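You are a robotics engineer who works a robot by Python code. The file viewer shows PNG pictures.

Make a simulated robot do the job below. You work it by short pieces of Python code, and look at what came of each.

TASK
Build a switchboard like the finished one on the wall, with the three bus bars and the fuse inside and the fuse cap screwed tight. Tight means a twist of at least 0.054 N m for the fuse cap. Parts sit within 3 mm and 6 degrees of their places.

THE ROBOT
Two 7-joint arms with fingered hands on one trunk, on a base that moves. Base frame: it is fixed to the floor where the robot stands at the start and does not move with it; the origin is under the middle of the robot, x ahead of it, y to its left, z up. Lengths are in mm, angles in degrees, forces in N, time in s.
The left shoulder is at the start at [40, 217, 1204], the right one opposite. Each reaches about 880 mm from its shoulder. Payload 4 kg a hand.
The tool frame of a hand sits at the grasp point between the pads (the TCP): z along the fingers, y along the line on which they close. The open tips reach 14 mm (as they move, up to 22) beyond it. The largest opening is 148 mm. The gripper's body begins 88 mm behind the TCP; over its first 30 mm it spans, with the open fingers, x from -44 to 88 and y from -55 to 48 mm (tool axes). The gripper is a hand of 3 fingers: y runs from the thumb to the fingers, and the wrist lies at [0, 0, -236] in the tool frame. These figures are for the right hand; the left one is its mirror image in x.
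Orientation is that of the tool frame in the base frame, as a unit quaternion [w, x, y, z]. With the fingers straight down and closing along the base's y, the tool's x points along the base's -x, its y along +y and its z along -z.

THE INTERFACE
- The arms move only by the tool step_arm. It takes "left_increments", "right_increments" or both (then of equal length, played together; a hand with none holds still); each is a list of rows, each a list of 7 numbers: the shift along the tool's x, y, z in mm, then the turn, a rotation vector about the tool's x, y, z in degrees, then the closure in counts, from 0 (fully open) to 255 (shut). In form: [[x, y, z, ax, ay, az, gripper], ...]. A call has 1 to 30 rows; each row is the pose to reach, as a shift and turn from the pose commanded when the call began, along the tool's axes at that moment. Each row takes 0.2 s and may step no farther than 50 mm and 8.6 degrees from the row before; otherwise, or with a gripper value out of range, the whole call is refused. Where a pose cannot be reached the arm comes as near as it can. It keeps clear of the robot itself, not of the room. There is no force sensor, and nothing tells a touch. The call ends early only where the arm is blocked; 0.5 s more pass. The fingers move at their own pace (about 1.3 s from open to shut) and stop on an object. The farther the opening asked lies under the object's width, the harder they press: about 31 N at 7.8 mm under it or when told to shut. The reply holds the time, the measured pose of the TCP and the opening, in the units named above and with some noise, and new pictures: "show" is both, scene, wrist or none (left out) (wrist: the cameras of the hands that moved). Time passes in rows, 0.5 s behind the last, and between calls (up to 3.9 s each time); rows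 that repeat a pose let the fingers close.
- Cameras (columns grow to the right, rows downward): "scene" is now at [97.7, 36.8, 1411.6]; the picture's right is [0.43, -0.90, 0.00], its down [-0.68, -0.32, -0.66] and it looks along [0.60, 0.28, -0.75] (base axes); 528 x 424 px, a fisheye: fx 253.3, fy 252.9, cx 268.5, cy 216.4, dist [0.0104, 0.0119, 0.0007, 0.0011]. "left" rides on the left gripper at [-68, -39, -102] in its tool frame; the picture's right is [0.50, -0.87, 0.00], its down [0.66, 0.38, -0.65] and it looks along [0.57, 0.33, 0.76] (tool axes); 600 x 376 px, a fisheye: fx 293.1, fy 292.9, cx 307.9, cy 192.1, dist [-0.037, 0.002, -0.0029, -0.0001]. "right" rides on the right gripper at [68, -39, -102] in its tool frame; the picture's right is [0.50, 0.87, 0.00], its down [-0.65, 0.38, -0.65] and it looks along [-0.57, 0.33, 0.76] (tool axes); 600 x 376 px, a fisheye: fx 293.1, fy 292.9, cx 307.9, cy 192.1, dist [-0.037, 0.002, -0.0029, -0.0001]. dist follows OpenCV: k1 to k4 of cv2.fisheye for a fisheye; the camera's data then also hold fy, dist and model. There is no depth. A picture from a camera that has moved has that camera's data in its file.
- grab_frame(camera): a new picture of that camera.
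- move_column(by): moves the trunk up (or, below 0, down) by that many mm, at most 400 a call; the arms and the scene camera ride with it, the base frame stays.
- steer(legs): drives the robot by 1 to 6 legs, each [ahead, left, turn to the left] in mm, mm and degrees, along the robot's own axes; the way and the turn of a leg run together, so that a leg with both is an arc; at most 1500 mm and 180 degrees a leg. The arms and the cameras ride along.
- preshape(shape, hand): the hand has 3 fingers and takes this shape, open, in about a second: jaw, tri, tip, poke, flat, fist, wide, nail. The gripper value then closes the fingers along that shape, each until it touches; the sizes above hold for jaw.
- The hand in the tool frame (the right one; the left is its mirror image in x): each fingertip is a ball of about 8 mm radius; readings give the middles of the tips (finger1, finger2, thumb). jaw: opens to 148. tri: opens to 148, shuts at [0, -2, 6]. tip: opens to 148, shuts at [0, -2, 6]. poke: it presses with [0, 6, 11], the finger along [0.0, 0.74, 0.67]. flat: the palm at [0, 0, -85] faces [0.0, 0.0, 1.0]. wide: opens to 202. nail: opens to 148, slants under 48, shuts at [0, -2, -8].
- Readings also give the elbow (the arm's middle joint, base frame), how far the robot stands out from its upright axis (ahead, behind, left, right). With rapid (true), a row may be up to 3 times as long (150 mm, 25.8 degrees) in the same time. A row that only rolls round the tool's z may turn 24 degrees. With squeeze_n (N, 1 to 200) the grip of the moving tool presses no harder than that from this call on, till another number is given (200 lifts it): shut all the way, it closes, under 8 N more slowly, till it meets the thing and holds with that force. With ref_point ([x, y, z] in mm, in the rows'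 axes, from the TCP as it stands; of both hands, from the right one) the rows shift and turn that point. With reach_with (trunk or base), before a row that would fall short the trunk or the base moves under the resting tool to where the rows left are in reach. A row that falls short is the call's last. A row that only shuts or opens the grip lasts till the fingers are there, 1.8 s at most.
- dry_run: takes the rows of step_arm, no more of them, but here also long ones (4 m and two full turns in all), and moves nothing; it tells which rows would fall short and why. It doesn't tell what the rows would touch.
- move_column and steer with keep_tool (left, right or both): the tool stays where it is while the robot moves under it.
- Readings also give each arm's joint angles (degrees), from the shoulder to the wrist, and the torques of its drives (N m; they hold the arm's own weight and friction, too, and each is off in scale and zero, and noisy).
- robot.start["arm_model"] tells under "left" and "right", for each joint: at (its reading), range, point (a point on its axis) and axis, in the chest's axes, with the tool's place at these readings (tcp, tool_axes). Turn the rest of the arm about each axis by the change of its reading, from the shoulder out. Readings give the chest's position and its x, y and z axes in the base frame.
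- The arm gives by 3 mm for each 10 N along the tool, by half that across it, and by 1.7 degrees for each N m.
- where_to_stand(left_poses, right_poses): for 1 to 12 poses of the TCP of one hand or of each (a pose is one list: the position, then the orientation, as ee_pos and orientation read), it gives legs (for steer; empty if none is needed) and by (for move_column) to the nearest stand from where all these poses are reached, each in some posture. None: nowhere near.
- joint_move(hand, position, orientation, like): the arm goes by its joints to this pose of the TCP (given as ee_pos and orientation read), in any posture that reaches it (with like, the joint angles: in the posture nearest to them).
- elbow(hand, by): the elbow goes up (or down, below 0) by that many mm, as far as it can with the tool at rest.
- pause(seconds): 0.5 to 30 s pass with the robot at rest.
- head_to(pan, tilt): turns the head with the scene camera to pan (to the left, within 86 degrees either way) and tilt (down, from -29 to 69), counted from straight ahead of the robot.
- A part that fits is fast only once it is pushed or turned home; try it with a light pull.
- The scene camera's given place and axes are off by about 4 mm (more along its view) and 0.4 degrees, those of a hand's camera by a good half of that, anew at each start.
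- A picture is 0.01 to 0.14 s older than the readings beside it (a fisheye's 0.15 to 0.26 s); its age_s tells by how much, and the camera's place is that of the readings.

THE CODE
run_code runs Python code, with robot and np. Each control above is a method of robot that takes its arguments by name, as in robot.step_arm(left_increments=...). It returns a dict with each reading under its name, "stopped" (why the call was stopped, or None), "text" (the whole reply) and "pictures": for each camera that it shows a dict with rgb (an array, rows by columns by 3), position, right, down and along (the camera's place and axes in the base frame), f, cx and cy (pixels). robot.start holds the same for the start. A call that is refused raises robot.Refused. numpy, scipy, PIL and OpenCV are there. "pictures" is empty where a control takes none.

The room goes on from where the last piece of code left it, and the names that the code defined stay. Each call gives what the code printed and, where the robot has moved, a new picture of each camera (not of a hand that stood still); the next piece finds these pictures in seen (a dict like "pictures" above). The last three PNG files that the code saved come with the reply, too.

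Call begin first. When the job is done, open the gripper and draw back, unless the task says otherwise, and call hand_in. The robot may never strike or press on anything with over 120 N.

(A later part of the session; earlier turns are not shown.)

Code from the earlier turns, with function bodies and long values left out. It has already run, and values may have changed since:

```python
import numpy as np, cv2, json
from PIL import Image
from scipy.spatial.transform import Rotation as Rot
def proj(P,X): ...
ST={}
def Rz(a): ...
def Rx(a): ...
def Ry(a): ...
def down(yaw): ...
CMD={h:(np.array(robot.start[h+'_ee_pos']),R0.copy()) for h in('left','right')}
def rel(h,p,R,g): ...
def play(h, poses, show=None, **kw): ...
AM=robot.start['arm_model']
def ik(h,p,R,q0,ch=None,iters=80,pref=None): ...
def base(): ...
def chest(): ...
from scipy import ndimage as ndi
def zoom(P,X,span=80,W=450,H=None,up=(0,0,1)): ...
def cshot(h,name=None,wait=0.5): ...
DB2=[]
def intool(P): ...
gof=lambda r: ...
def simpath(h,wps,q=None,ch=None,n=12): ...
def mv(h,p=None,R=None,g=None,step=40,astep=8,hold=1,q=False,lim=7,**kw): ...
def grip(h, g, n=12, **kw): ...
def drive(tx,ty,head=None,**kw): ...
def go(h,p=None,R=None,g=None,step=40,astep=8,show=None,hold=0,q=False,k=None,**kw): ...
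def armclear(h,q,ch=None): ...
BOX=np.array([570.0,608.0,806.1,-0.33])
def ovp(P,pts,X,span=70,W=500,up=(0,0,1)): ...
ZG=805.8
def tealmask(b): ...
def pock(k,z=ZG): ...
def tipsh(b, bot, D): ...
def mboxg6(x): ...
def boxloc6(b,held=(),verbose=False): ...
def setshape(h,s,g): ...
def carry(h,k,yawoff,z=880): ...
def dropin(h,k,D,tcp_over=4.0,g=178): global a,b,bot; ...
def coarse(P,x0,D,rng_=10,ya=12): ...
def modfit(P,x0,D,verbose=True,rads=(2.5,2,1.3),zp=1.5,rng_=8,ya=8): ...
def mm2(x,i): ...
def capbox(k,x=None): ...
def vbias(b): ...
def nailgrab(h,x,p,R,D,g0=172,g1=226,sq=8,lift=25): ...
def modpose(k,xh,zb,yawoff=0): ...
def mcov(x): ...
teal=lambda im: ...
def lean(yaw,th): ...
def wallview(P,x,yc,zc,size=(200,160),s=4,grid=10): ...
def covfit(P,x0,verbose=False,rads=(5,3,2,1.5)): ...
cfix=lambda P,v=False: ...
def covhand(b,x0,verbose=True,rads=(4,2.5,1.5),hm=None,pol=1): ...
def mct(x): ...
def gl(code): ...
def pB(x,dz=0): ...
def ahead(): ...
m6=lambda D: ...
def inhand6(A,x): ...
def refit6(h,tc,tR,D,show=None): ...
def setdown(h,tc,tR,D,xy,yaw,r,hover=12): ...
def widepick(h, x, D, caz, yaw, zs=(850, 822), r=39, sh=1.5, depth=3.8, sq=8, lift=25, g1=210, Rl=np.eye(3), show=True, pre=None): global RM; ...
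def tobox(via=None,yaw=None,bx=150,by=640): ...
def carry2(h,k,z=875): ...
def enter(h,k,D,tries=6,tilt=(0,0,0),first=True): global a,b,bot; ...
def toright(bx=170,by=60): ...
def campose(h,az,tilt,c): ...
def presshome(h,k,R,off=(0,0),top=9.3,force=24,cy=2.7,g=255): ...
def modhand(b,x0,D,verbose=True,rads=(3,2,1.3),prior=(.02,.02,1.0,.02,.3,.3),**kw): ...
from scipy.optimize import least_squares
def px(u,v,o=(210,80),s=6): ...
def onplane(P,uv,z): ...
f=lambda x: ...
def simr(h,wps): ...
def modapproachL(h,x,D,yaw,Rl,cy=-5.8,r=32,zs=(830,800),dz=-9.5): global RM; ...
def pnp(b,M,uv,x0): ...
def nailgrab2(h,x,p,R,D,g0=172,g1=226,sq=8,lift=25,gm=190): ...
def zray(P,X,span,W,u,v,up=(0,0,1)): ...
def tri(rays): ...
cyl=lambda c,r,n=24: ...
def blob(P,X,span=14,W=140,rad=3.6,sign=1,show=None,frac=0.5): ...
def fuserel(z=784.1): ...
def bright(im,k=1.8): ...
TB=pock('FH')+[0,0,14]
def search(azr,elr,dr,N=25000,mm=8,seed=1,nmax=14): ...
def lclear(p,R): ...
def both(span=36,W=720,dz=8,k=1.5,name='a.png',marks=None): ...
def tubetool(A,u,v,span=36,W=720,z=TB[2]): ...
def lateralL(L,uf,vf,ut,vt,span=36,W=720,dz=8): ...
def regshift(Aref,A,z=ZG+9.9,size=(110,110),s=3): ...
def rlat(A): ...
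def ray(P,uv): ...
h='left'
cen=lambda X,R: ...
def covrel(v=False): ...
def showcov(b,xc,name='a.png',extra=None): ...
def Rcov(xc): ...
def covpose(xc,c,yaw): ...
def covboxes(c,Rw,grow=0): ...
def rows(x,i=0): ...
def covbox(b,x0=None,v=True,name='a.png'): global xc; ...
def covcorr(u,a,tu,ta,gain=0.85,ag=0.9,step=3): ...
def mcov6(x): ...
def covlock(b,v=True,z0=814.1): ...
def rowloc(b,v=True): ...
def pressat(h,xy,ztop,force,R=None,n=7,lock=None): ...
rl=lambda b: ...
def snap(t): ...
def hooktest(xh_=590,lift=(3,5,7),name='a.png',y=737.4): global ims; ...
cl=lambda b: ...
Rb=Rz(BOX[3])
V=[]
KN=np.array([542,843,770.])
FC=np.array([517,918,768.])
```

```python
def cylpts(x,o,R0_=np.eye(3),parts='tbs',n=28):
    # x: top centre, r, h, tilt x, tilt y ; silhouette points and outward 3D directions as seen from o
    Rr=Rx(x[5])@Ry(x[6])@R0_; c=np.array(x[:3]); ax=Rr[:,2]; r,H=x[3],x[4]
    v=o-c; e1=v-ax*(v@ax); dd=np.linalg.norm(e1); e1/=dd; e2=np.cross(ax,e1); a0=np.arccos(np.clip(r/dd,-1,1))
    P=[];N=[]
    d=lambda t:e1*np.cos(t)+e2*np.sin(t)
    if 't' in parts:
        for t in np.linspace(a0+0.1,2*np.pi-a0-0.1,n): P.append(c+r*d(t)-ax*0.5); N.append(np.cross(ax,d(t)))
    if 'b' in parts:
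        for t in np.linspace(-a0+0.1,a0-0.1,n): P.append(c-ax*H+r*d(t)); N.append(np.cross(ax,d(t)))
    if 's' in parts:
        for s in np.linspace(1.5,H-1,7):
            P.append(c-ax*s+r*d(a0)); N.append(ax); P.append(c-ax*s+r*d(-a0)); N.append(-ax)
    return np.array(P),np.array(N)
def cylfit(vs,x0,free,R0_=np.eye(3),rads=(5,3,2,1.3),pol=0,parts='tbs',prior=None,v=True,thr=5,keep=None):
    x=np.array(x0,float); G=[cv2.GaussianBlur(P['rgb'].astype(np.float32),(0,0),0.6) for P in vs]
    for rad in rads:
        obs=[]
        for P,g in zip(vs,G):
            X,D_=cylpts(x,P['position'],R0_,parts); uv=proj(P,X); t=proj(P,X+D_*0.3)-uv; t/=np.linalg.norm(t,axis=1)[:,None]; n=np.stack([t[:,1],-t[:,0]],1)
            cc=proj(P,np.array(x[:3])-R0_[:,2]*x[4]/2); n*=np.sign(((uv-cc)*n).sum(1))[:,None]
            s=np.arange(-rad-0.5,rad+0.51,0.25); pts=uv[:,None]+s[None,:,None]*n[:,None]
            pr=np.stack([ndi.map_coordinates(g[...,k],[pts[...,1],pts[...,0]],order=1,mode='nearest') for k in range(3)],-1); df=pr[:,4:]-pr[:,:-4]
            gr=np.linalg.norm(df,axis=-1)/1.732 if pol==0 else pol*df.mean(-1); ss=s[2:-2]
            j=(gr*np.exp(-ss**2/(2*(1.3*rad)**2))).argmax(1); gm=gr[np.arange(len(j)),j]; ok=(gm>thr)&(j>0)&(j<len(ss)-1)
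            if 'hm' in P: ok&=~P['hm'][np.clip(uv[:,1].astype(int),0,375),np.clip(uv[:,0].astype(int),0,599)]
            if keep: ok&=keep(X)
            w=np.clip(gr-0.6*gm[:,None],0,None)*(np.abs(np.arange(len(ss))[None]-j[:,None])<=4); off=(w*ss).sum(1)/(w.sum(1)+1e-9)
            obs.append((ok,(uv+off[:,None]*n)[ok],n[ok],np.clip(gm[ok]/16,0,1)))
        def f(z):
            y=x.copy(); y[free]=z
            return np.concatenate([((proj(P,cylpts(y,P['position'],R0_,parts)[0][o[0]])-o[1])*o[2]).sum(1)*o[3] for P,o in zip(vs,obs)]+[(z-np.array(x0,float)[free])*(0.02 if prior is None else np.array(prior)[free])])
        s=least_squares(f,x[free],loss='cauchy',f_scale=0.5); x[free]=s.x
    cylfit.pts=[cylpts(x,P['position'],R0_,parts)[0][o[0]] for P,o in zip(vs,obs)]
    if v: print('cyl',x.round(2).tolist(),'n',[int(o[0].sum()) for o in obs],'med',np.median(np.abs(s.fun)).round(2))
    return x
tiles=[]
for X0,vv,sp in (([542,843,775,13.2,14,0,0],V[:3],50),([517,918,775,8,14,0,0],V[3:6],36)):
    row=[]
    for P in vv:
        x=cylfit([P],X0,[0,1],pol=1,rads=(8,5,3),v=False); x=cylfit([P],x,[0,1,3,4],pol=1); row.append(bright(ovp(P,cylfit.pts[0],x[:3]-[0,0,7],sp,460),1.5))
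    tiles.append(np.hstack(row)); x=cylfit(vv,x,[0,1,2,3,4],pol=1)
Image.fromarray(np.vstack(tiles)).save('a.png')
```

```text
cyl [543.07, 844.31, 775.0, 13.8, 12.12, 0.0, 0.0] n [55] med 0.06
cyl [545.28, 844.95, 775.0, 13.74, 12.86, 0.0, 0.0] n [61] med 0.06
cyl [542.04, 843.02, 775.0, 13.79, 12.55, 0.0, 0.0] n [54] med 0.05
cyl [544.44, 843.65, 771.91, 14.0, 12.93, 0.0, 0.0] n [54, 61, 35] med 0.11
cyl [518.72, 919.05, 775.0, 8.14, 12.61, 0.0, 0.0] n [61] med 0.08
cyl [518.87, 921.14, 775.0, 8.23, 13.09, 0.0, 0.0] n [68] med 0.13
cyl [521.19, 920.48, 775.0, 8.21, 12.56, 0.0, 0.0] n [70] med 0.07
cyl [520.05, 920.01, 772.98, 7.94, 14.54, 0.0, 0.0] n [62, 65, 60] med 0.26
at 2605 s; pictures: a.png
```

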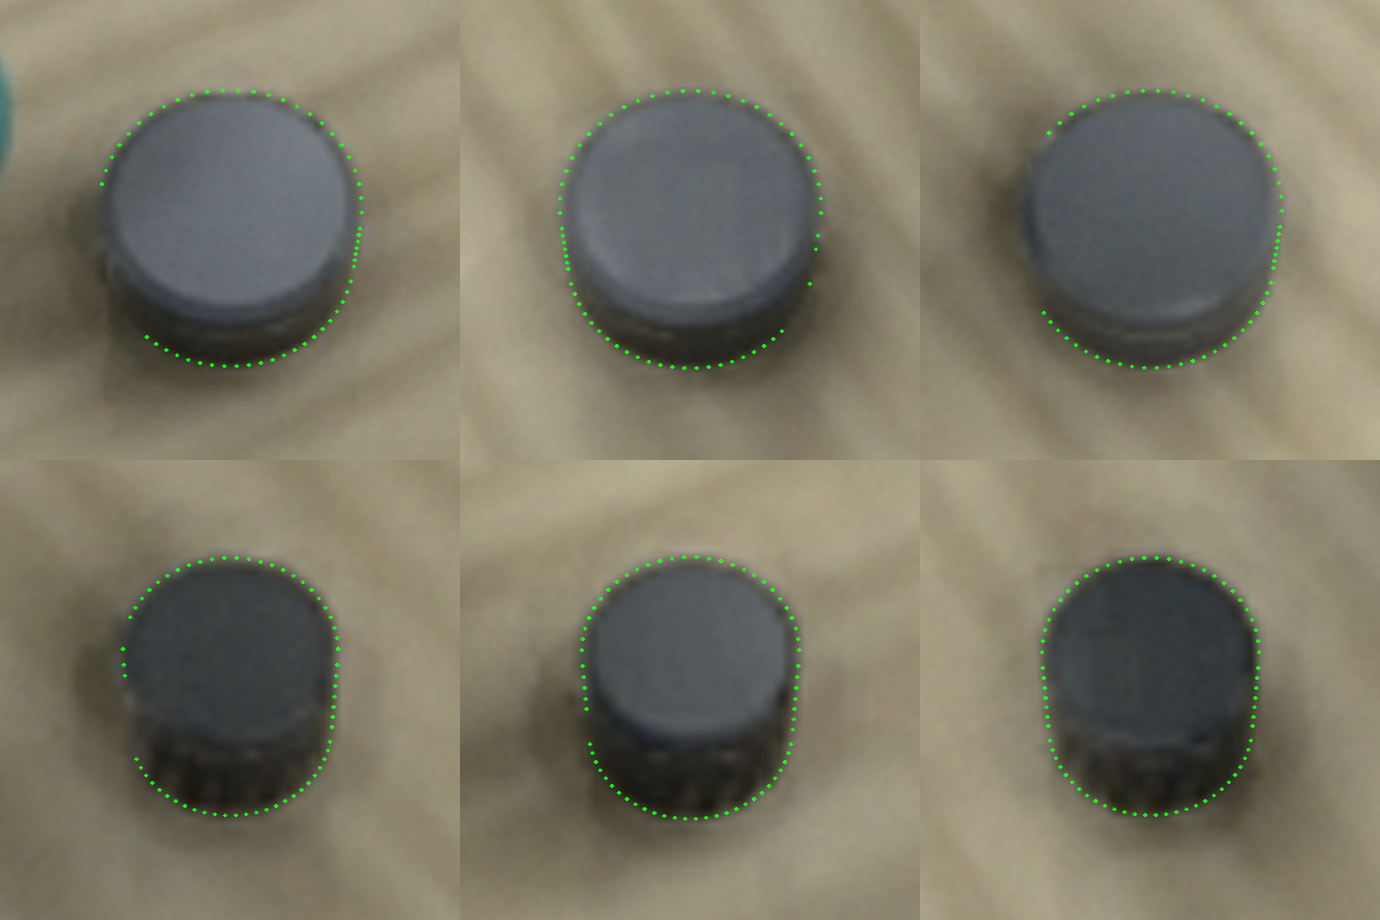

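```python
CR=np.array([68,-39,-102.]); Rr_=np.array([0.5,0.866,0]); Ra_=np.array([-0.567,0.327,0.756]); Rd_=np.cross(Ra_,Rr_)
SPR=[((0,0,0),22),((0,0,-55),60),((0,0,-110),58),((0,0,-170),56),((0,0,-236),62),(CR,28)]
def carddist(w):
    a=np.array([540,761.]); e=np.array([148,265.]); t=np.clip(((w[[0,2]]-a)@e)/(e@e),0,1); return np.hypot(np.linalg.norm(w[[0,2]]-a-t*e),max(w[1]-447,0))
def rclear(p,R,Tg,bx):
    m=[]
    for c,r in SPR:
        w=p+R@np.array(c,float); m.append(w[2]-r-(768 if w[0]+r>430 else 700))
        dx=max(490-w[0],0,w[0]-650); dy=max(482-w[1],0,w[1]-734); m.append(np.linalg.norm([dx,dy,max(w[2]-(820),0)])-r)
        m.append(np.hypot(*(w-Tg)[:2])-r-66); m.append(np.hypot(w[0]-bx[0],w[1]-bx[1])-r-235); m.append(carddist(w)-r-5)
        m.append(np.linalg.norm([max(820-w[0],0),max(470-w[1],0),max(840-w[2],0)])-r); m.append(np.linalg.norm([max(abs(w[0]-770)-16,0),max(475-w[1],0),max(w[2]-795,0)])-r)
    return min(m)
def searchR(Tg,azr,elr,dr,bx,N=30000,mm=10,seed=1,nmax=9):
    rs=np.random.default_rng(seed); out=[]; q0=np.array(ST['right_joint angles']); c,Rc_=chest(); ch=(c+[bx[0]-base()[0],bx[1]-base()[1],0],Rc_)
    for it in range(N):
        az=rs.uniform(*azr); el=rs.uniform(*elr); dist=rs.uniform(*dr); cam=Tg+dist*np.array([np.cos(np.radians(el))*np.cos(np.radians(az)),np.cos(np.radians(el))*np.sin(np.radians(az)),np.sin(np.radians(el))])
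        w=(Tg-cam)/dist; u,v=rs.uniform(-44,44),rs.uniform(-28,-5); th=np.radians(np.hypot(u,v))
        if (v>-18 and abs(u)<32) or th>np.radians(46): continue
        wl=Ra_*np.cos(th)+(Rr_*u+Rd_*v)/np.hypot(u,v)*np.sin(th)
        R=Rot.from_rotvec(w*rs.uniform(-np.pi,np.pi)).as_matrix()@Rot.align_vectors([w],[wl])[0].as_matrix(); p=cam-R@CR
        if R[2,2]>0.1: continue
        m=rclear(p,R,Tg,bx)
        if m>mm: out.append((dist,m,az,el,u,v,p,R))
    out.sort(key=lambda o:o[0]-0.7*o[1]+2*o[3]); print(len(out)); good=[]; rg=np.array(AM['right']['range'])
    for o in out[:150]:
        q,e,elb=ik('right',o[6],o[7],q0,ch); mg=np.minimum(q-rg[:,0],rg[:,1]-q).min()
        if e<1 and mg>8 and min(armclear('right',q,ch)[:2])>85: good.append(o); print(len(good)-1,np.round(o[:6]).tolist(),o[6].round().tolist(),o[7][:,2].round(2).tolist(),q.round().astype(int).tolist(),elb.round().tolist(),armclear('right',q,ch))
        if len(good)>nmax: break
    return good
TK=pock('REG')+[0,0,9.9+12]; print(TK)
gk=searchR(TK,(190,380),(4,22),(140,230),(150,612)); gf=searchR(TB,(190,380),(6,24),(140,230),(150,612))
```

```text
[536.8 574.4 827.7]
178
0 [195.0, 24.0, 262.0, 6.0, -40.0, -22.0] [437.0, 487.0, 861.0] [-0.4, 0.76, -0.52] [41, 47, -84, 90, 142, -67, -160] [363.0, 143.0, 1134.0] [335, 114, 114]
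1 [187.0, 21.0, 253.0, 11.0, -36.0, -28.0] [426.0, 513.0, 854.0] [-0.12, 0.77, -0.62] [39, 52, -91, 108, 111, -35, -157] [340.0, 121.0, 1144.0] [360, 189, 158]
2 [201.0, 14.0, 243.0, 4.0, 23.0, -21.0] [548.0, 471.0, 855.0] [0.57, 0.65, -0.5] [9, 49, -56, 107, 27, -13, -24] [240.0, 131.0, 1086.0] [418, 210, 101]
3 [203.0, 19.0, 256.0, 5.0, -40.0, -14.0] [428.0, 493.0, 841.0] [-0.26, 0.73, -0.63] [39, 50, -87, 100, 123, -50, -150] [349.0, 130.0, 1138.0] [349, 153, 140]
4 [197.0, 12.0, 241.0, 7.0, -40.0, -17.0] [427.0, 527.0, 884.0] [-0.21, 0.91, -0.37] [31, 50, -79, 98, 145, -50, -144] [324.0, 131.0, 1119.0] [362, 156, 155]
5 [199.0, 24.0, 262.0, 11.0, -40.0, -20.0] [437.0, 485.0, 859.0] [-0.35, 0.69, -0.64] [43, 49, -87, 98, 127, -60, -152] [366.0, 134.0, 1147.0] [340, 139, 135]
6 [213.0, 28.0, 261.0, 7.0, -39.0, -15.0] [444.0, 477.0, 876.0] [-0.47, 0.75, -0.46] [44, 46, -86, 85, 151, -77, -145] [379.0, 150.0, 1140.0] [325, 93, 93]
7 [214.0, 21.0, 244.0, 5.0, 26.0, -21.0] [546.0, 457.0, 869.0] [0.67, 0.59, -0.45] [-1, 48, -47, 111, 4, -14, -15] [203.0, 135.0, 1077.0] [445, 234, 115]
8 [206.0, 10.0, 237.0, 5.0, 14.0, -27.0] [524.0, 477.0, 875.0] [0.61, 0.7, -0.37] [-1, 49, -49, 109, 28, -2, -36] [201.0, 132.0, 1079.0] [448, 235, 129]
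9 [215.0, 28.0, 243.0, 7.0, -39.0, -14.0] [421.0, 508.0, 883.0] [-0.25, 0.88, -0.39] [34, 51, -82, 97, 147, -54, -143] [327.0, 124.0, 1130.0] [364, 155, 155]
84
0 [199.0, 16.0, 262.0, 13.0, -40.0, -20.0] [437.0, 587.0, 851.0] [-0.33, 0.66, -0.68] [43, 36, -88, 100, 109, -56, -133] [401.0, 198.0, 1111.0] [292, 143, 141]
1 [195.0, 12.0, 270.0, 14.0, 36.0, -19.0] [619.0, 585.0, 854.0] [0.38, 0.63, -0.68] [38, 34, -78, 98, 49, -36, -30] [389.0, 209.0, 1092.0] [292, 131, 81]
2 [216.0, 20.0, 245.0, 7.0, -26.0, -25.0] [459.0, 601.0, 893.0] [-0.05, 0.96, -0.27] [24, 41, -70, 97, 139, -41, -138] [314.0, 174.0, 1072.0] [347, 153, 145]
3 [215.0, 14.0, 244.0, 8.0, -23.0, -24.0] [465.0, 604.0, 890.0] [-0.01, 0.95, -0.31] [24, 41, -71, 99, 133, -36, -132] [315.0, 173.0, 1073.0] [346, 159, 147]
4 [191.0, 13.0, 264.0, 20.0, -42.0, -15.0] [441.0, 588.0, 839.0] [-0.28, 0.45, -0.85] [48, 32, -92, 105, 93, -65, -111] [430.0, 225.0, 1119.0] [270, 166, 163]
5 [208.0, 11.0, 258.0, 11.0, 24.0, -19.0] [576.0, 575.0, 858.0] [0.4, 0.68, -0.61] [30, 39, -74, 104, 41, -31, -29] [345.0, 184.0, 1080.0] [324, 167, 96]
6 [203.0, 16.0, 278.0, 15.0, 40.0, -22.0] [635.0, 589.0, 875.0] [0.43, 0.68, -0.6] [37, 35, -75, 97, 48, -30, -44] [383.0, 206.0, 1090.0] [296, 128, 76]
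7 [211.0, 18.0, 251.0, 12.0, 26.0, -23.0] [567.0, 566.0, 869.0] [0.53, 0.62, -0.58] [22, 39, -68, 111, 21, -36, -9] [307.0, 181.0, 1062.0] [348, 202, 110]
8 [195.0, 17.0, 263.0, 20.0, 34.0, -28.0] [611.0, 574.0, 860.0] [0.38, 0.56, -0.73] [40, 35, -79, 102, 47, -44, -4] [394.0, 202.0, 1101.0] [292, 147, 85]
9 [209.0, 14.0, 275.0, 14.0, 36.0, -25.0] [609.0, 586.0, 903.0] [0.5, 0.78, -0.38] [28, 39, -69, 101, 39, -12, -63] [336.0, 185.0, 1074.0] [329, 152, 89]
at 2605 s; pictures: none, as the robot has not moved
```

```python
mv(h,[560,880,880],down(-167),step=20,q=True); drive(150,612)
KN=np.array([544.2,843.7,773.3,14.0,12.5,0,0]); R=down(-167)
mv(h,[544,844,840],R,g=gof(32),step=20,q=True); mv(h,[544,844,805],step=10,q=True)
def cylrel(x0,pol=1,free=[0,1],name='a.png',sp=70):
    A=cshot(h); A['hm']=tealmask(A); x=cylfit([A],x0,[0,1],pol=pol,rads=(8,5,3),v=False); x=cylfit([A],x,free,pol=pol,v=False); p,R=A['tool']
    print('cyl',x.round(1),'rel',(x[:3]-p).round(1),'err',(p-CMD[h][0]).round(1),len(cylfit.pts[0]))
    if name: Image.fromarray(bright(ovp(A,cylfit.pts[0],x[:3]-[0,0,5],sp,700),1.4)).save(name)
    return x,x[:3]-p,A
x,d,A=cylrel(KN); x2,d2,A=cylrel(x,free=[0,1,2])
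```

```text
base [151.6 609.8   9.1] None t 2610.6
cyl [543.9 844.  773.3  14.   12.5   0.    0. ] rel [  0.4   0.1 -31.4] err [-0.4 -0.1 -0.3] 68
cyl [544.4 843.8 772.2  14.   12.5   0.    0. ] rel [  0.8  -0.2 -32.7] err [-0.4 -0.1 -0.2] 70
at 2615 s; pictures: scene, right, left, a.png
```

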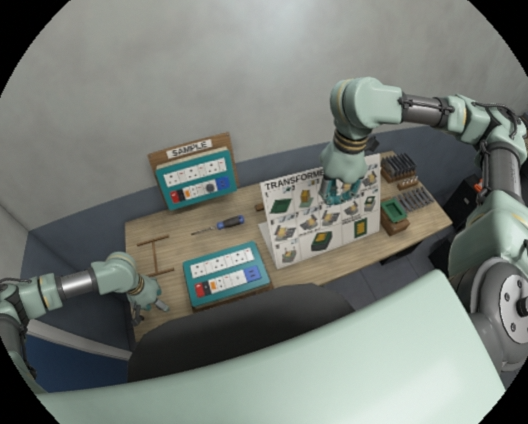

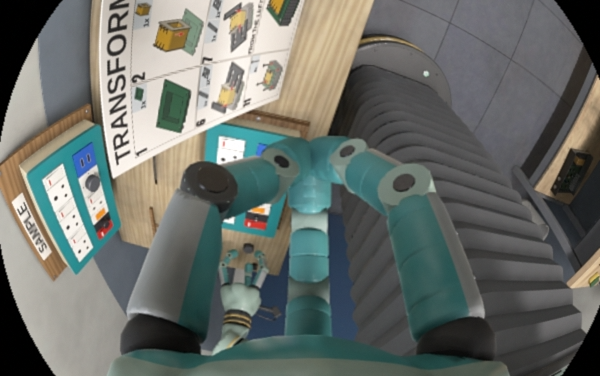

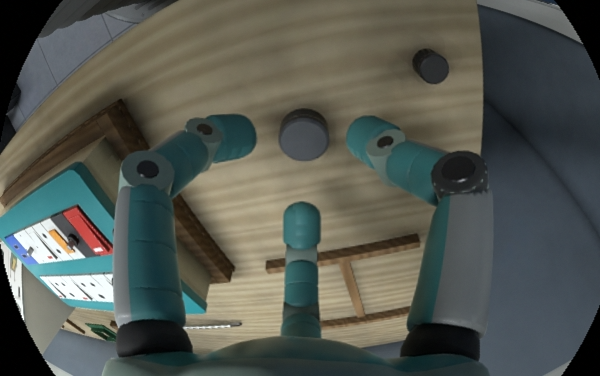

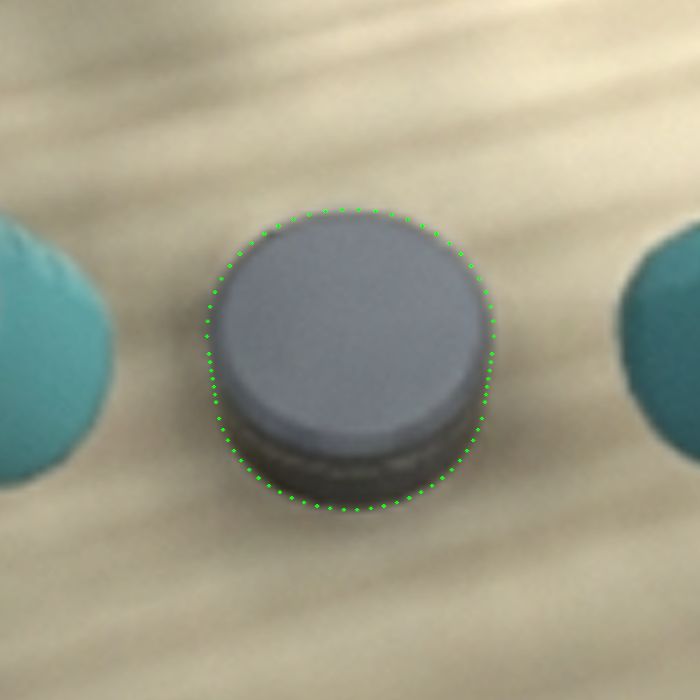

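```python
KN=np.array([544.2,843.9,772.8,14.0,12.5,0,0])
for zt in (-12,-2.4,-2.4):
    x,d,A=cylrel(KN,name=None); e=d-[0,0,zt]
    if zt>-5 and np.abs(e).max()<0.7: break
    go(h,CMD[h][0]+e*[0.8,0.8,0.95],step=4,hold=1,q=True)
x,d,A=cylrel(KN,name='b.png'); p,R=CMD[h]
play(h,[(p,R,g) for g in list(range(gof(32)+7,224,7))+[224]*3],squeeze_n=10); print(grip(h,224).round(1).tolist())
mv(h,p+[0,0,25],step=5,q=True)
FLIP=np.diag([1.,-1,-1])
def cylhand(b,x0,free=[0,1],v=True,pol=0,rads=(5,3,2,1.3),prior=None):
    Q=intool(b); Q['hm']=tealmask(b); return cylfit([Q],x0,free,FLIP,rads=rads,pol=pol,v=v,prior=prior)
b=cshot(h); xk=cylhand(b,[0,0,-d[2],14,12.5,0,0],pol=1); p,R=b['tool']; print(b['tips'].tolist())
Image.fromarray(bright(ovp(b,p+cylfit.pts[0]@R.T,p+[0,0,-8],60,800),1.4)).save('a.png')
```

```text
cyl [544.1 843.9 772.8  14.   12.5   0.    0. ] rel [  0.5  -0.1 -32. ] err [-0.4 -0.1 -0.2] 70
cyl [544.2 844.9 772.8  14.   12.5   0.    0. ] rel [  0.1   0.3 -13.8] err [-0.3  0.7  0.6] 66
cyl [543.9 844.9 772.8  14.   12.5   0.    0. ] rel [-0.3  0.2 -2.7] err [-0.3  0.6  0.4] 57
cyl [543.8 844.9 772.8  14.   12.5   0.    0. ] rel [-0.4  0.2 -2.7] err [-0.3  0.6  0.4] 57
[[-16.1, 8.8, 4.4], [17.3, 9.9, 3.4], [-0.3, -20.3, 5.3]]
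cyl [0.21, -0.27, 2.71, 14.0, 12.5, 0.0, 0.0] n [32] med 0.11
[[-16.1, 8.8, 4.4], [17.3, 9.9, 3.4], [-0.3, -20.3, 5.3]]
at 2625 s; pictures: scene, left, b.png, a.png
```

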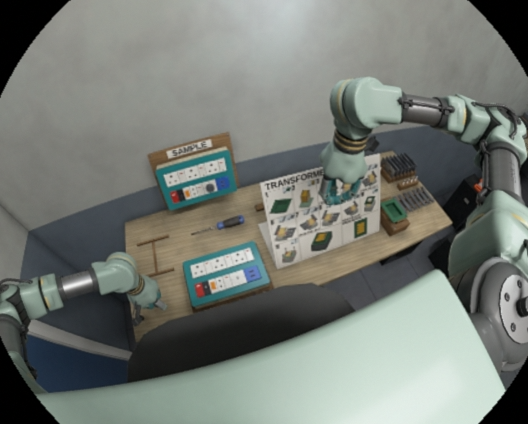

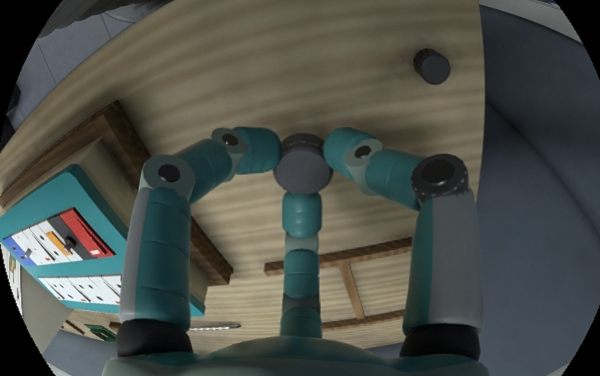

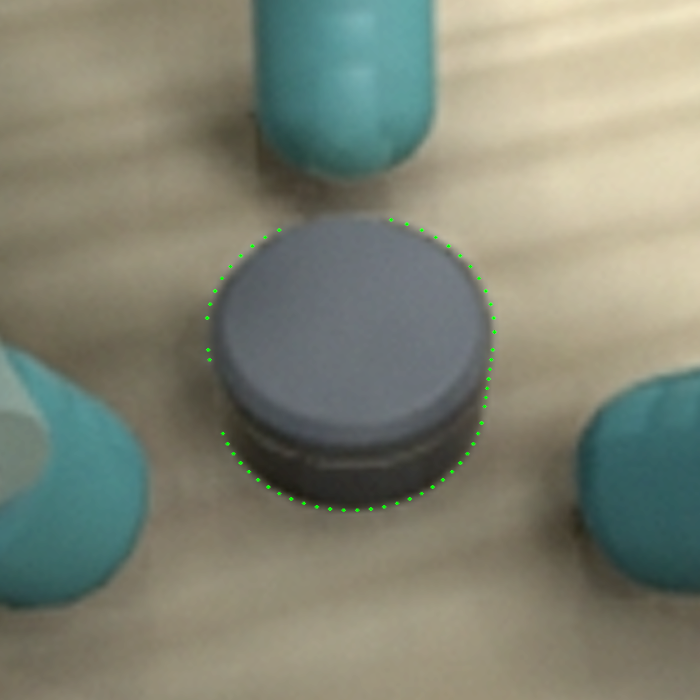

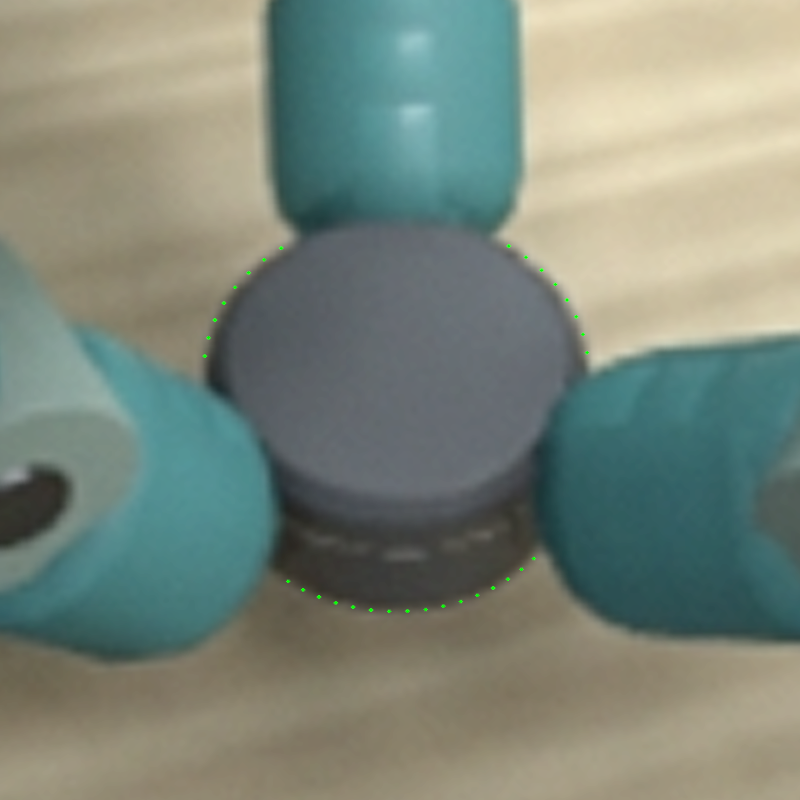

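```python
p,R=CMD[h]; mv(h,[p[0],p[1],870],step=20,q=True); mv(h,[TK[0],TK[1],870],step=25)
pr,Rr1=gk[1][6],gk[1][7]
wps=[((500,400,1085),CMD['right'][1]),((440,470,1000),Rr1),(pr+[0,-25,50],Rr1),(pr,Rr1)]
simr('right',wps); print(CMD['right'][0],ST['right_joint angles'])
rows_=[rel('right',p,R,255) for p,R in wps]; print(robot.dry_run(right_increments=rows_)['text'][:600])
```

```text
left to [536.8 574.4 870. ] err [ 0.7 -0.6  0.3] [-0.   0.1  0. ] w 29.3 j [69, 7, -106, 96, 92, -88, 44] t 2629.5
[500, 400, 1085] (0, [94, 50, -99, 135, 120, -102, -48], [445.0, 129.0, 1350.0]) [405, 349, 239]
[440, 470, 1000] (0, [49, 67, -81, 126, 118, -49, -140], [318.0, 66.0, 1226.0]) [423, 251, 219]
[426.0, 488.0, 904.0] (0, [39, 59, -84, 116, 111, -41, -150], [321.0, 92.0, 1170.0]) [389, 214, 184]
[426.0, 513.0, 854.0] (0, [35, 52, -85, 108, 109, -38, -154], [329.0, 120.0, 1133.0]) [364, 189, 159]
[ 523.   329.7 1113.8] [97.8, 61.5, -96.8, 130.2, 126.3, -106.5, -62.6]
every row is in reach
right fingertips at the last pose, as now bent (base frame): [[333.0, 576.0, 847.0], [331.0, 581.0, 853.0], [340.0, 581.0, 850.0]]
at 2629 s; pictures: scene, left
```

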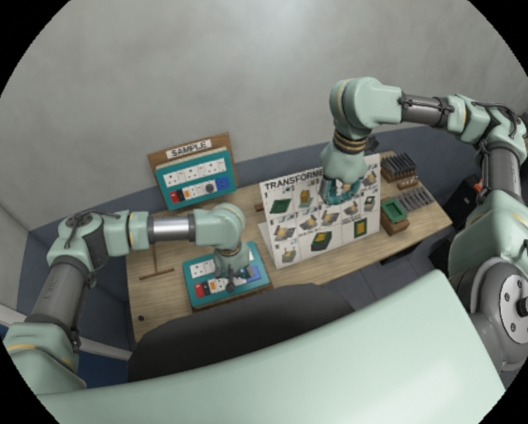

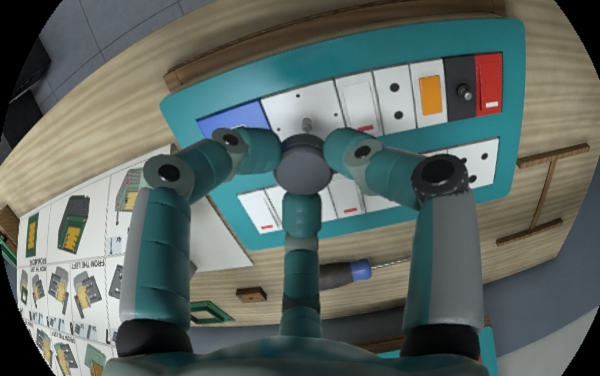

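```python
for p,R in wps: mv('right',p,R,step=25,astep=6)
mv(h,[TK[0],TK[1],855],step=6,q=True)
def tick(im):
    im=im.copy(); H,W=im.shape[:2]
    for u in range(0,W,20):
        for yy in (0,H-1): cv2.line(im,(u,yy),(u,yy+(1 if yy==0 else -1)*(14 if u%100==0 else 6)),(255,255,0),1)
    for u in range(0,H,20):
        for xx in (0,W-1): cv2.line(im,(xx,u),(xx+(1 if xx==0 else -1)*(14 if u%100==0 else 6),u),(255,255,0),1)
    return im
def both2(Tg,span=60,W=720,dz=8,k=1.3,name='a.png'):
    S=cshot('right'); A=cshot('left',wait=0)
    if name: Image.fromarray(np.hstack([tick(bright(zoom(S,Tg+[0,0,dz],span,W,W),k)),tick(bright(zoom(A,Tg,span,W,W),k))])).save(name)
    print('tool',A['tool'][0].round(2),'err',(A['tool'][0]-CMD['left'][0]).round(1),A['tips'].tolist()); return S,A
S,A=both2(TK)
```

```text
right to [ 500.  400. 1085.] err [-0.7 -1.  -0.8] [ 0.2 -0.1 -0. ] w 0.2 j [94, 51, -99, 136, 119, -102, -48] t 2631.0
right to [ 440.  470. 1000.] err [-0.3 -0.9  0.2] [-0.1 -0.3 -0.1] w 0.2 j [48, 68, -80, 127, 117, -49, -140] t 2633.7
right to [426.4 488.  903.9] err [-0.2 -1.  -0.5] [-0.  -0.1 -0.1] w 0.2 j [38, 60, -83, 116, 111, -41, -151] t 2635.2
right to [426.4 513.  853.9] err [ 0.1 -0.1  1. ] [-0.1 -0.2  0.1] w 0.2 j [34, 53, -83, 109, 108, -39, -154] t 2636.2
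tool [537.7 574.7 856.4] err [0.9 0.3 1.4] [[-16.1, 8.8, 4.4], [16.6, 9.7, 5.1], [-0.3, -20.3, 5.3]]
at 2638 s; pictures: scene, right, left, a.png
```

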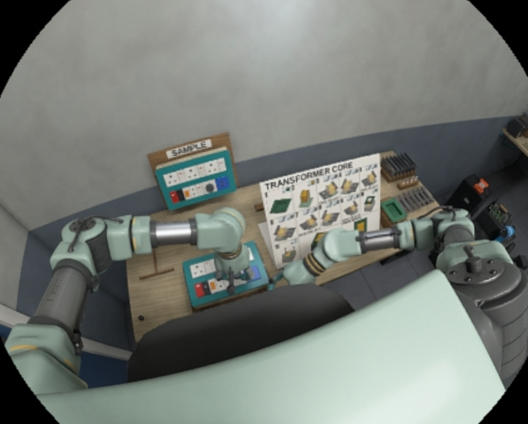

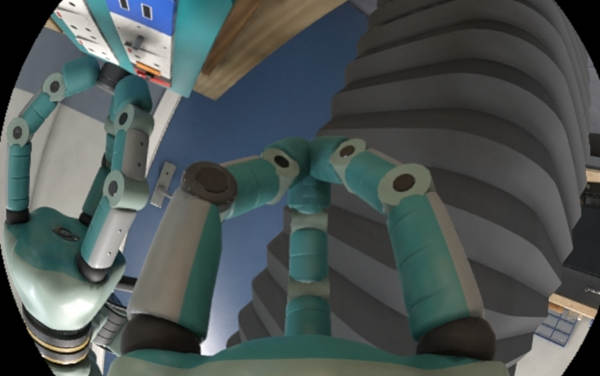

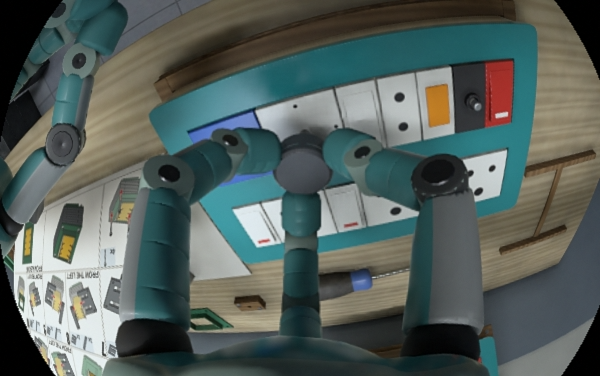

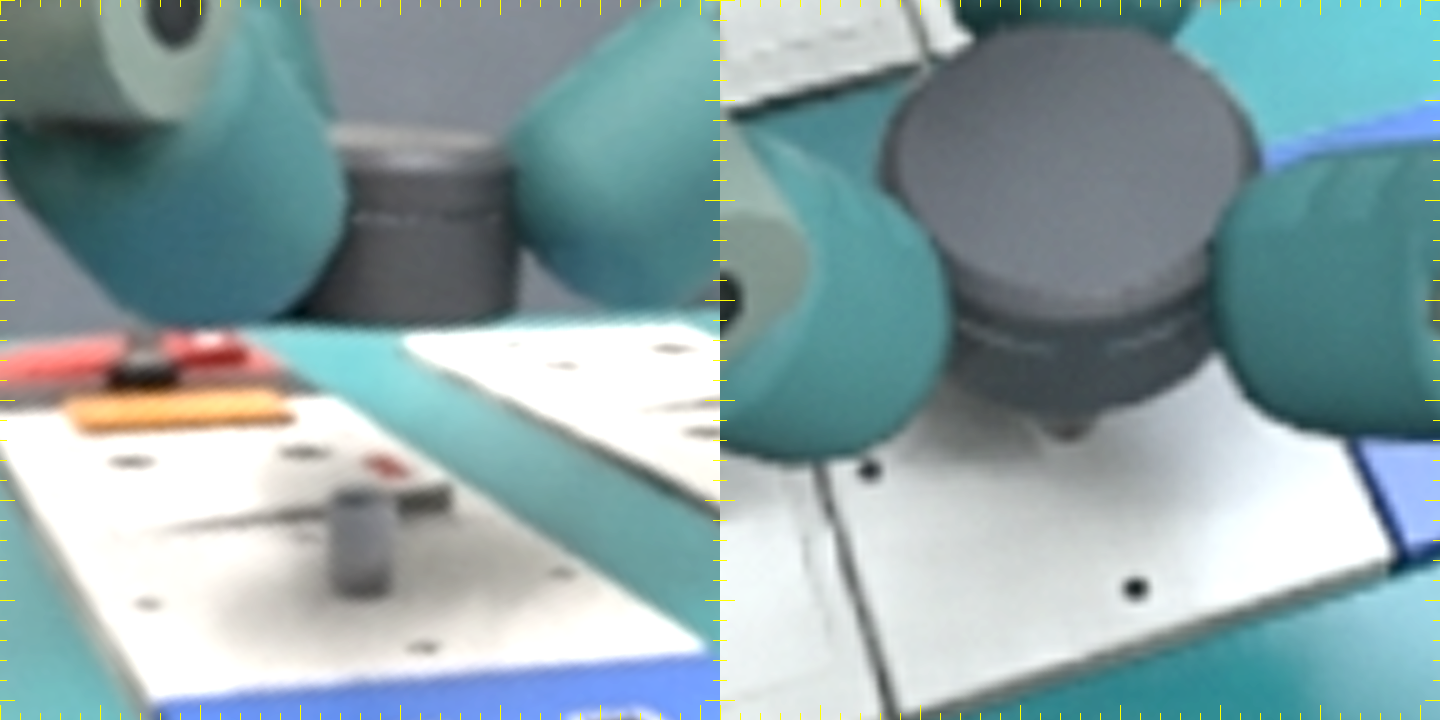

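```python
ZF=ZG+9.9; Aprev=[P for P in DB2[-6:] if P['hand']=='left'][0]
def dots(P,azs,c0=None,rad=17.3):
    c0=pock('REG')[:2] if c0 is None else c0; out=[]
    for az in azs:
        X=np.r_[c0+rad*np.array([np.cos(np.radians(az)),np.sin(np.radians(az))]),ZF]; o,w=blob(P,X,span=10,W=120,rad=2.2,sign=-1); out.append(o+w*(ZF-o[2])/w[2])
    return np.array(out)
Pc=[P for P in DB2 if P['hand']=='left' and abs(P['tool'][0][2]-900)<4 and abs(P['tool'][0][1]-608)<4][-1]; dd=dots(Pc,(0,90,180,270)); print(dd.round(1),dd.mean(0).round(1),np.linalg.norm(dd-dd.mean(0),axis=1).round(2))
print(dots(A,(90,180)).round(1))
mv(h,CMD[h][0]+[0.6,-0.2,-11.5],step=3,q=True); S,A=both2(TK,dz=2)
```

```text
[[555.5 575.7 815.7]
 [537.5 594.  815.7]
 [519.3 575.9 815.7]
 [537.2 553.  815.7]] [537.4 574.7 815.7] [18.2 19.3 18.1 21.6]
[[541.2 593.3 815.7]
 [514.7 574.1 815.7]]
tool [536.4 574.9 844.8] err [-1.1  0.7  1.3] [[-16.1, 8.8, 4.4], [16.6, 9.7, 5.1], [-0.3, -20.3, 5.3]]
at 2639 s; pictures: scene, left, a.png
```

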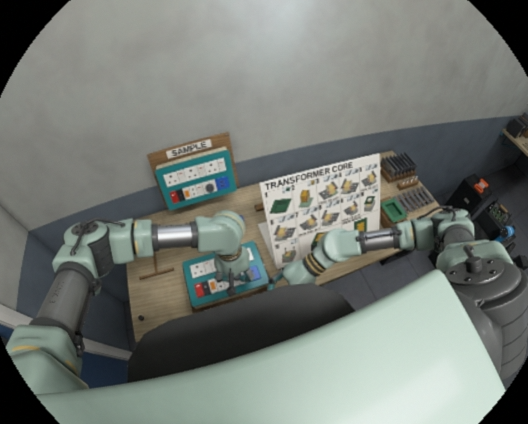

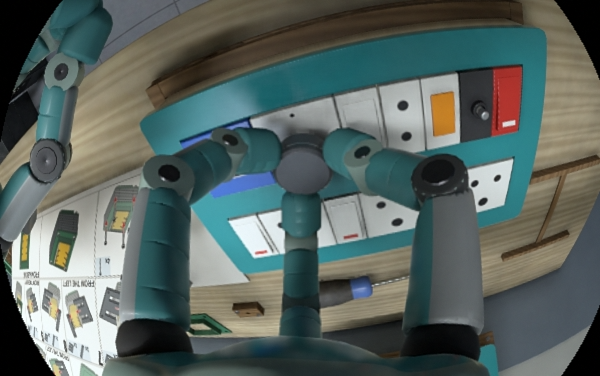

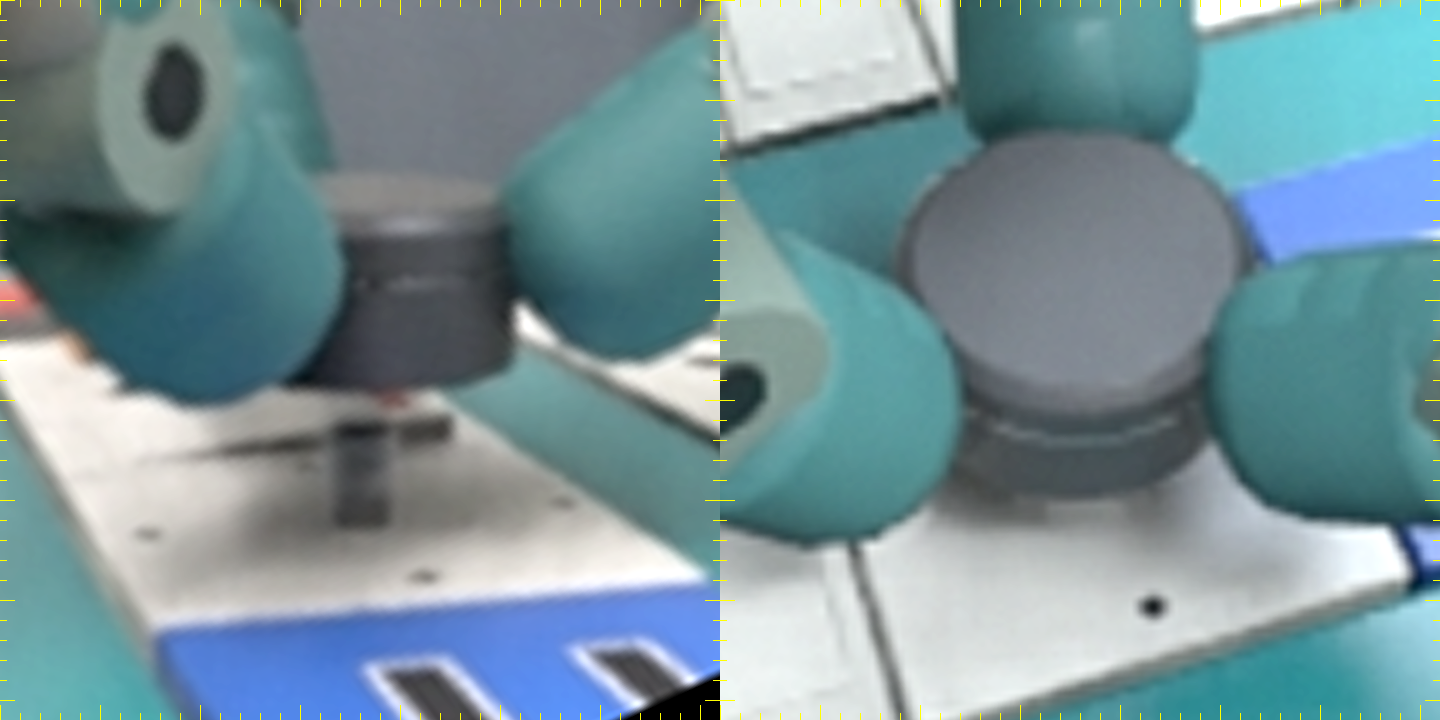

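```python
def dot(P,X,span=12,W=120):
    im=zoom(P,X,span,W,W).astype(float).mean(2); s=W/span; yy,xx=np.mgrid[:W,:W]
    g=ndi.gaussian_filter(im,0.6*s)-ndi.gaussian_filter(im,1.3*s); g[np.hypot(xx-W/2,yy-W/2)>3.5*s]=0; j=np.unravel_index(g.argmin(),g.shape)
    w=np.clip(g/g[j]-0.5,0,None)*(np.hypot(xx-j[1],yy-j[0])<1.5*s); o,r=zray(P,X,span,W,(w*xx).sum()/w.sum(),(w*yy).sum()/w.sum()); return o+r*(X[2]-o[2])/r[2]
E=lambda az:np.array([np.cos(np.radians(az)),np.sin(np.radians(az)),0])
c0=np.r_[pock('REG')[:2],ZF]; dd=np.array([dot(Pc,c0+18*E(az)) for az in (0,90,180,270)]); print(dd.round(2),np.linalg.norm(dd-dd.mean(0),axis=1).round(2))
D180=dd[2]-dd.mean(0); LATL=np.array([0.5,-0.866,0])
def klat(A):
    global xk
    xk=cylhand(A,xk,v=False); p,R=A['tool']; c=dot(A,c0+D180)-D180; u=R@LATL; e=(p+R@(xk[:3]+[0,0,10])-c); print('knob in tool',xk[:3].round(2),'knob-shaft',e.round(2),'lateral %.2f'%(e@u)); return e@u,u
e,u=klat(A); US=E(343)
go(h,CMD[h][0]-0.85*e*u+0.95*US+[0,0,-2.2],step=1,hold=1,q=True); S,A=both2(TK,dz=2); e,u=klat(A)
```

```text
[[555.5 575.7 815.7]
 [537.6 594.  815.7]
 [519.3 575.9 815.7]
 [537.3 557.7 815.7]] [18.1 18.2 18.1 18.1]
knob in tool [0.2 0.2 2.7] knob-shaft [-0.5  0.6 16.4] lateral 0.33
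tool [537.6 573.2 843. ] err [-0.6 -0.5  1.7] [[-16.1, 8.8, 4.4], [16.6, 9.7, 5.1], [-0.3, -20.3, 5.3]]
knob in tool [0.2 0.1 2.7] knob-shaft [-0.5 -0.3 14.6] lateral -0.51
at 2641 s; pictures: scene, a.png
```

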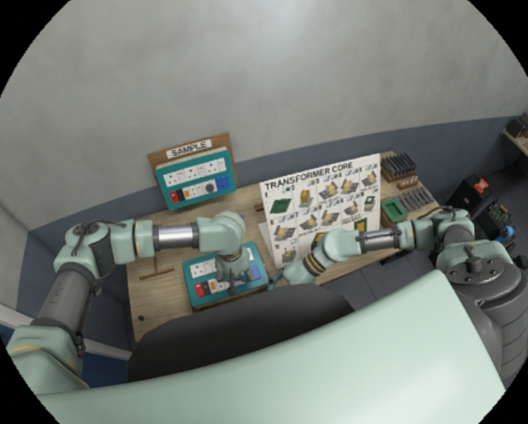

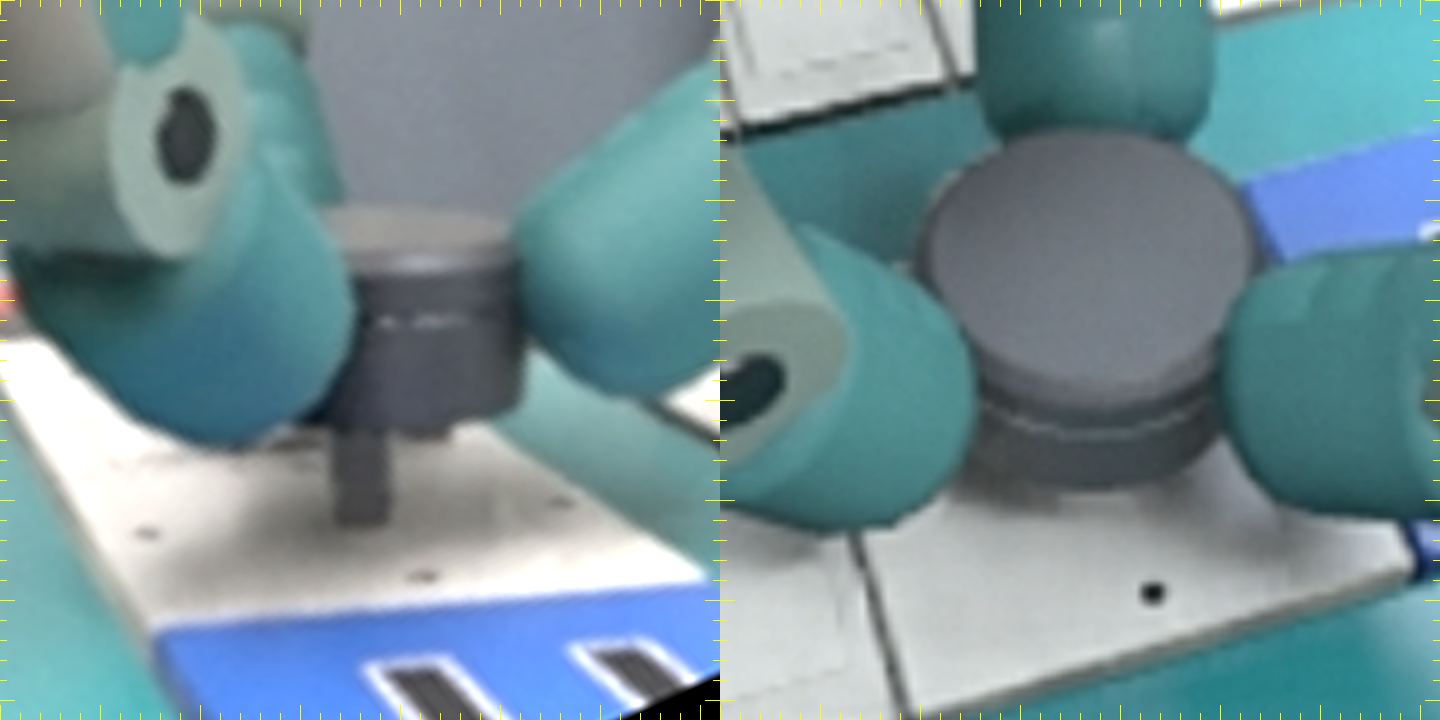

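```python
go(h,CMD[h][0]+0.45*u+0.15*US+[0,0,-0.8],step=1,hold=1,q=True); S,A=both2(TK,dz=2,name='b.png'); e,u=klat(A)
go(h,CMD[h][0]-0.6*e*u+[0,0,-4],step=0.9,hold=1,q=True); S,A=both2(TK,dz=2); e,u=klat(A)
```

```text
tool [538.1 573.6 842.6] err [-0.4 -0.5  2.1] [[-16.1, 8.8, 4.4], [16.6, 9.7, 5.1], [-0.3, -20.3, 5.3]]
knob in tool [-0.   0.6  2.7] knob-shaft [-0.1 -0.4 14.2] lateral -0.49
tool [538.3 574.  837.3] err [-0.3 -0.3  0.8] [[-16.1, 8.8, 4.4], [17.7, 10.4, 5.2], [-0.3, -20.3, 5.3]]
knob in tool [ 0.3 -0.2  2.7] knob-shaft [0.6 0.4 8.8] lateral 0.48
at 2644 s; pictures: scene, left, b.png, a.png
```

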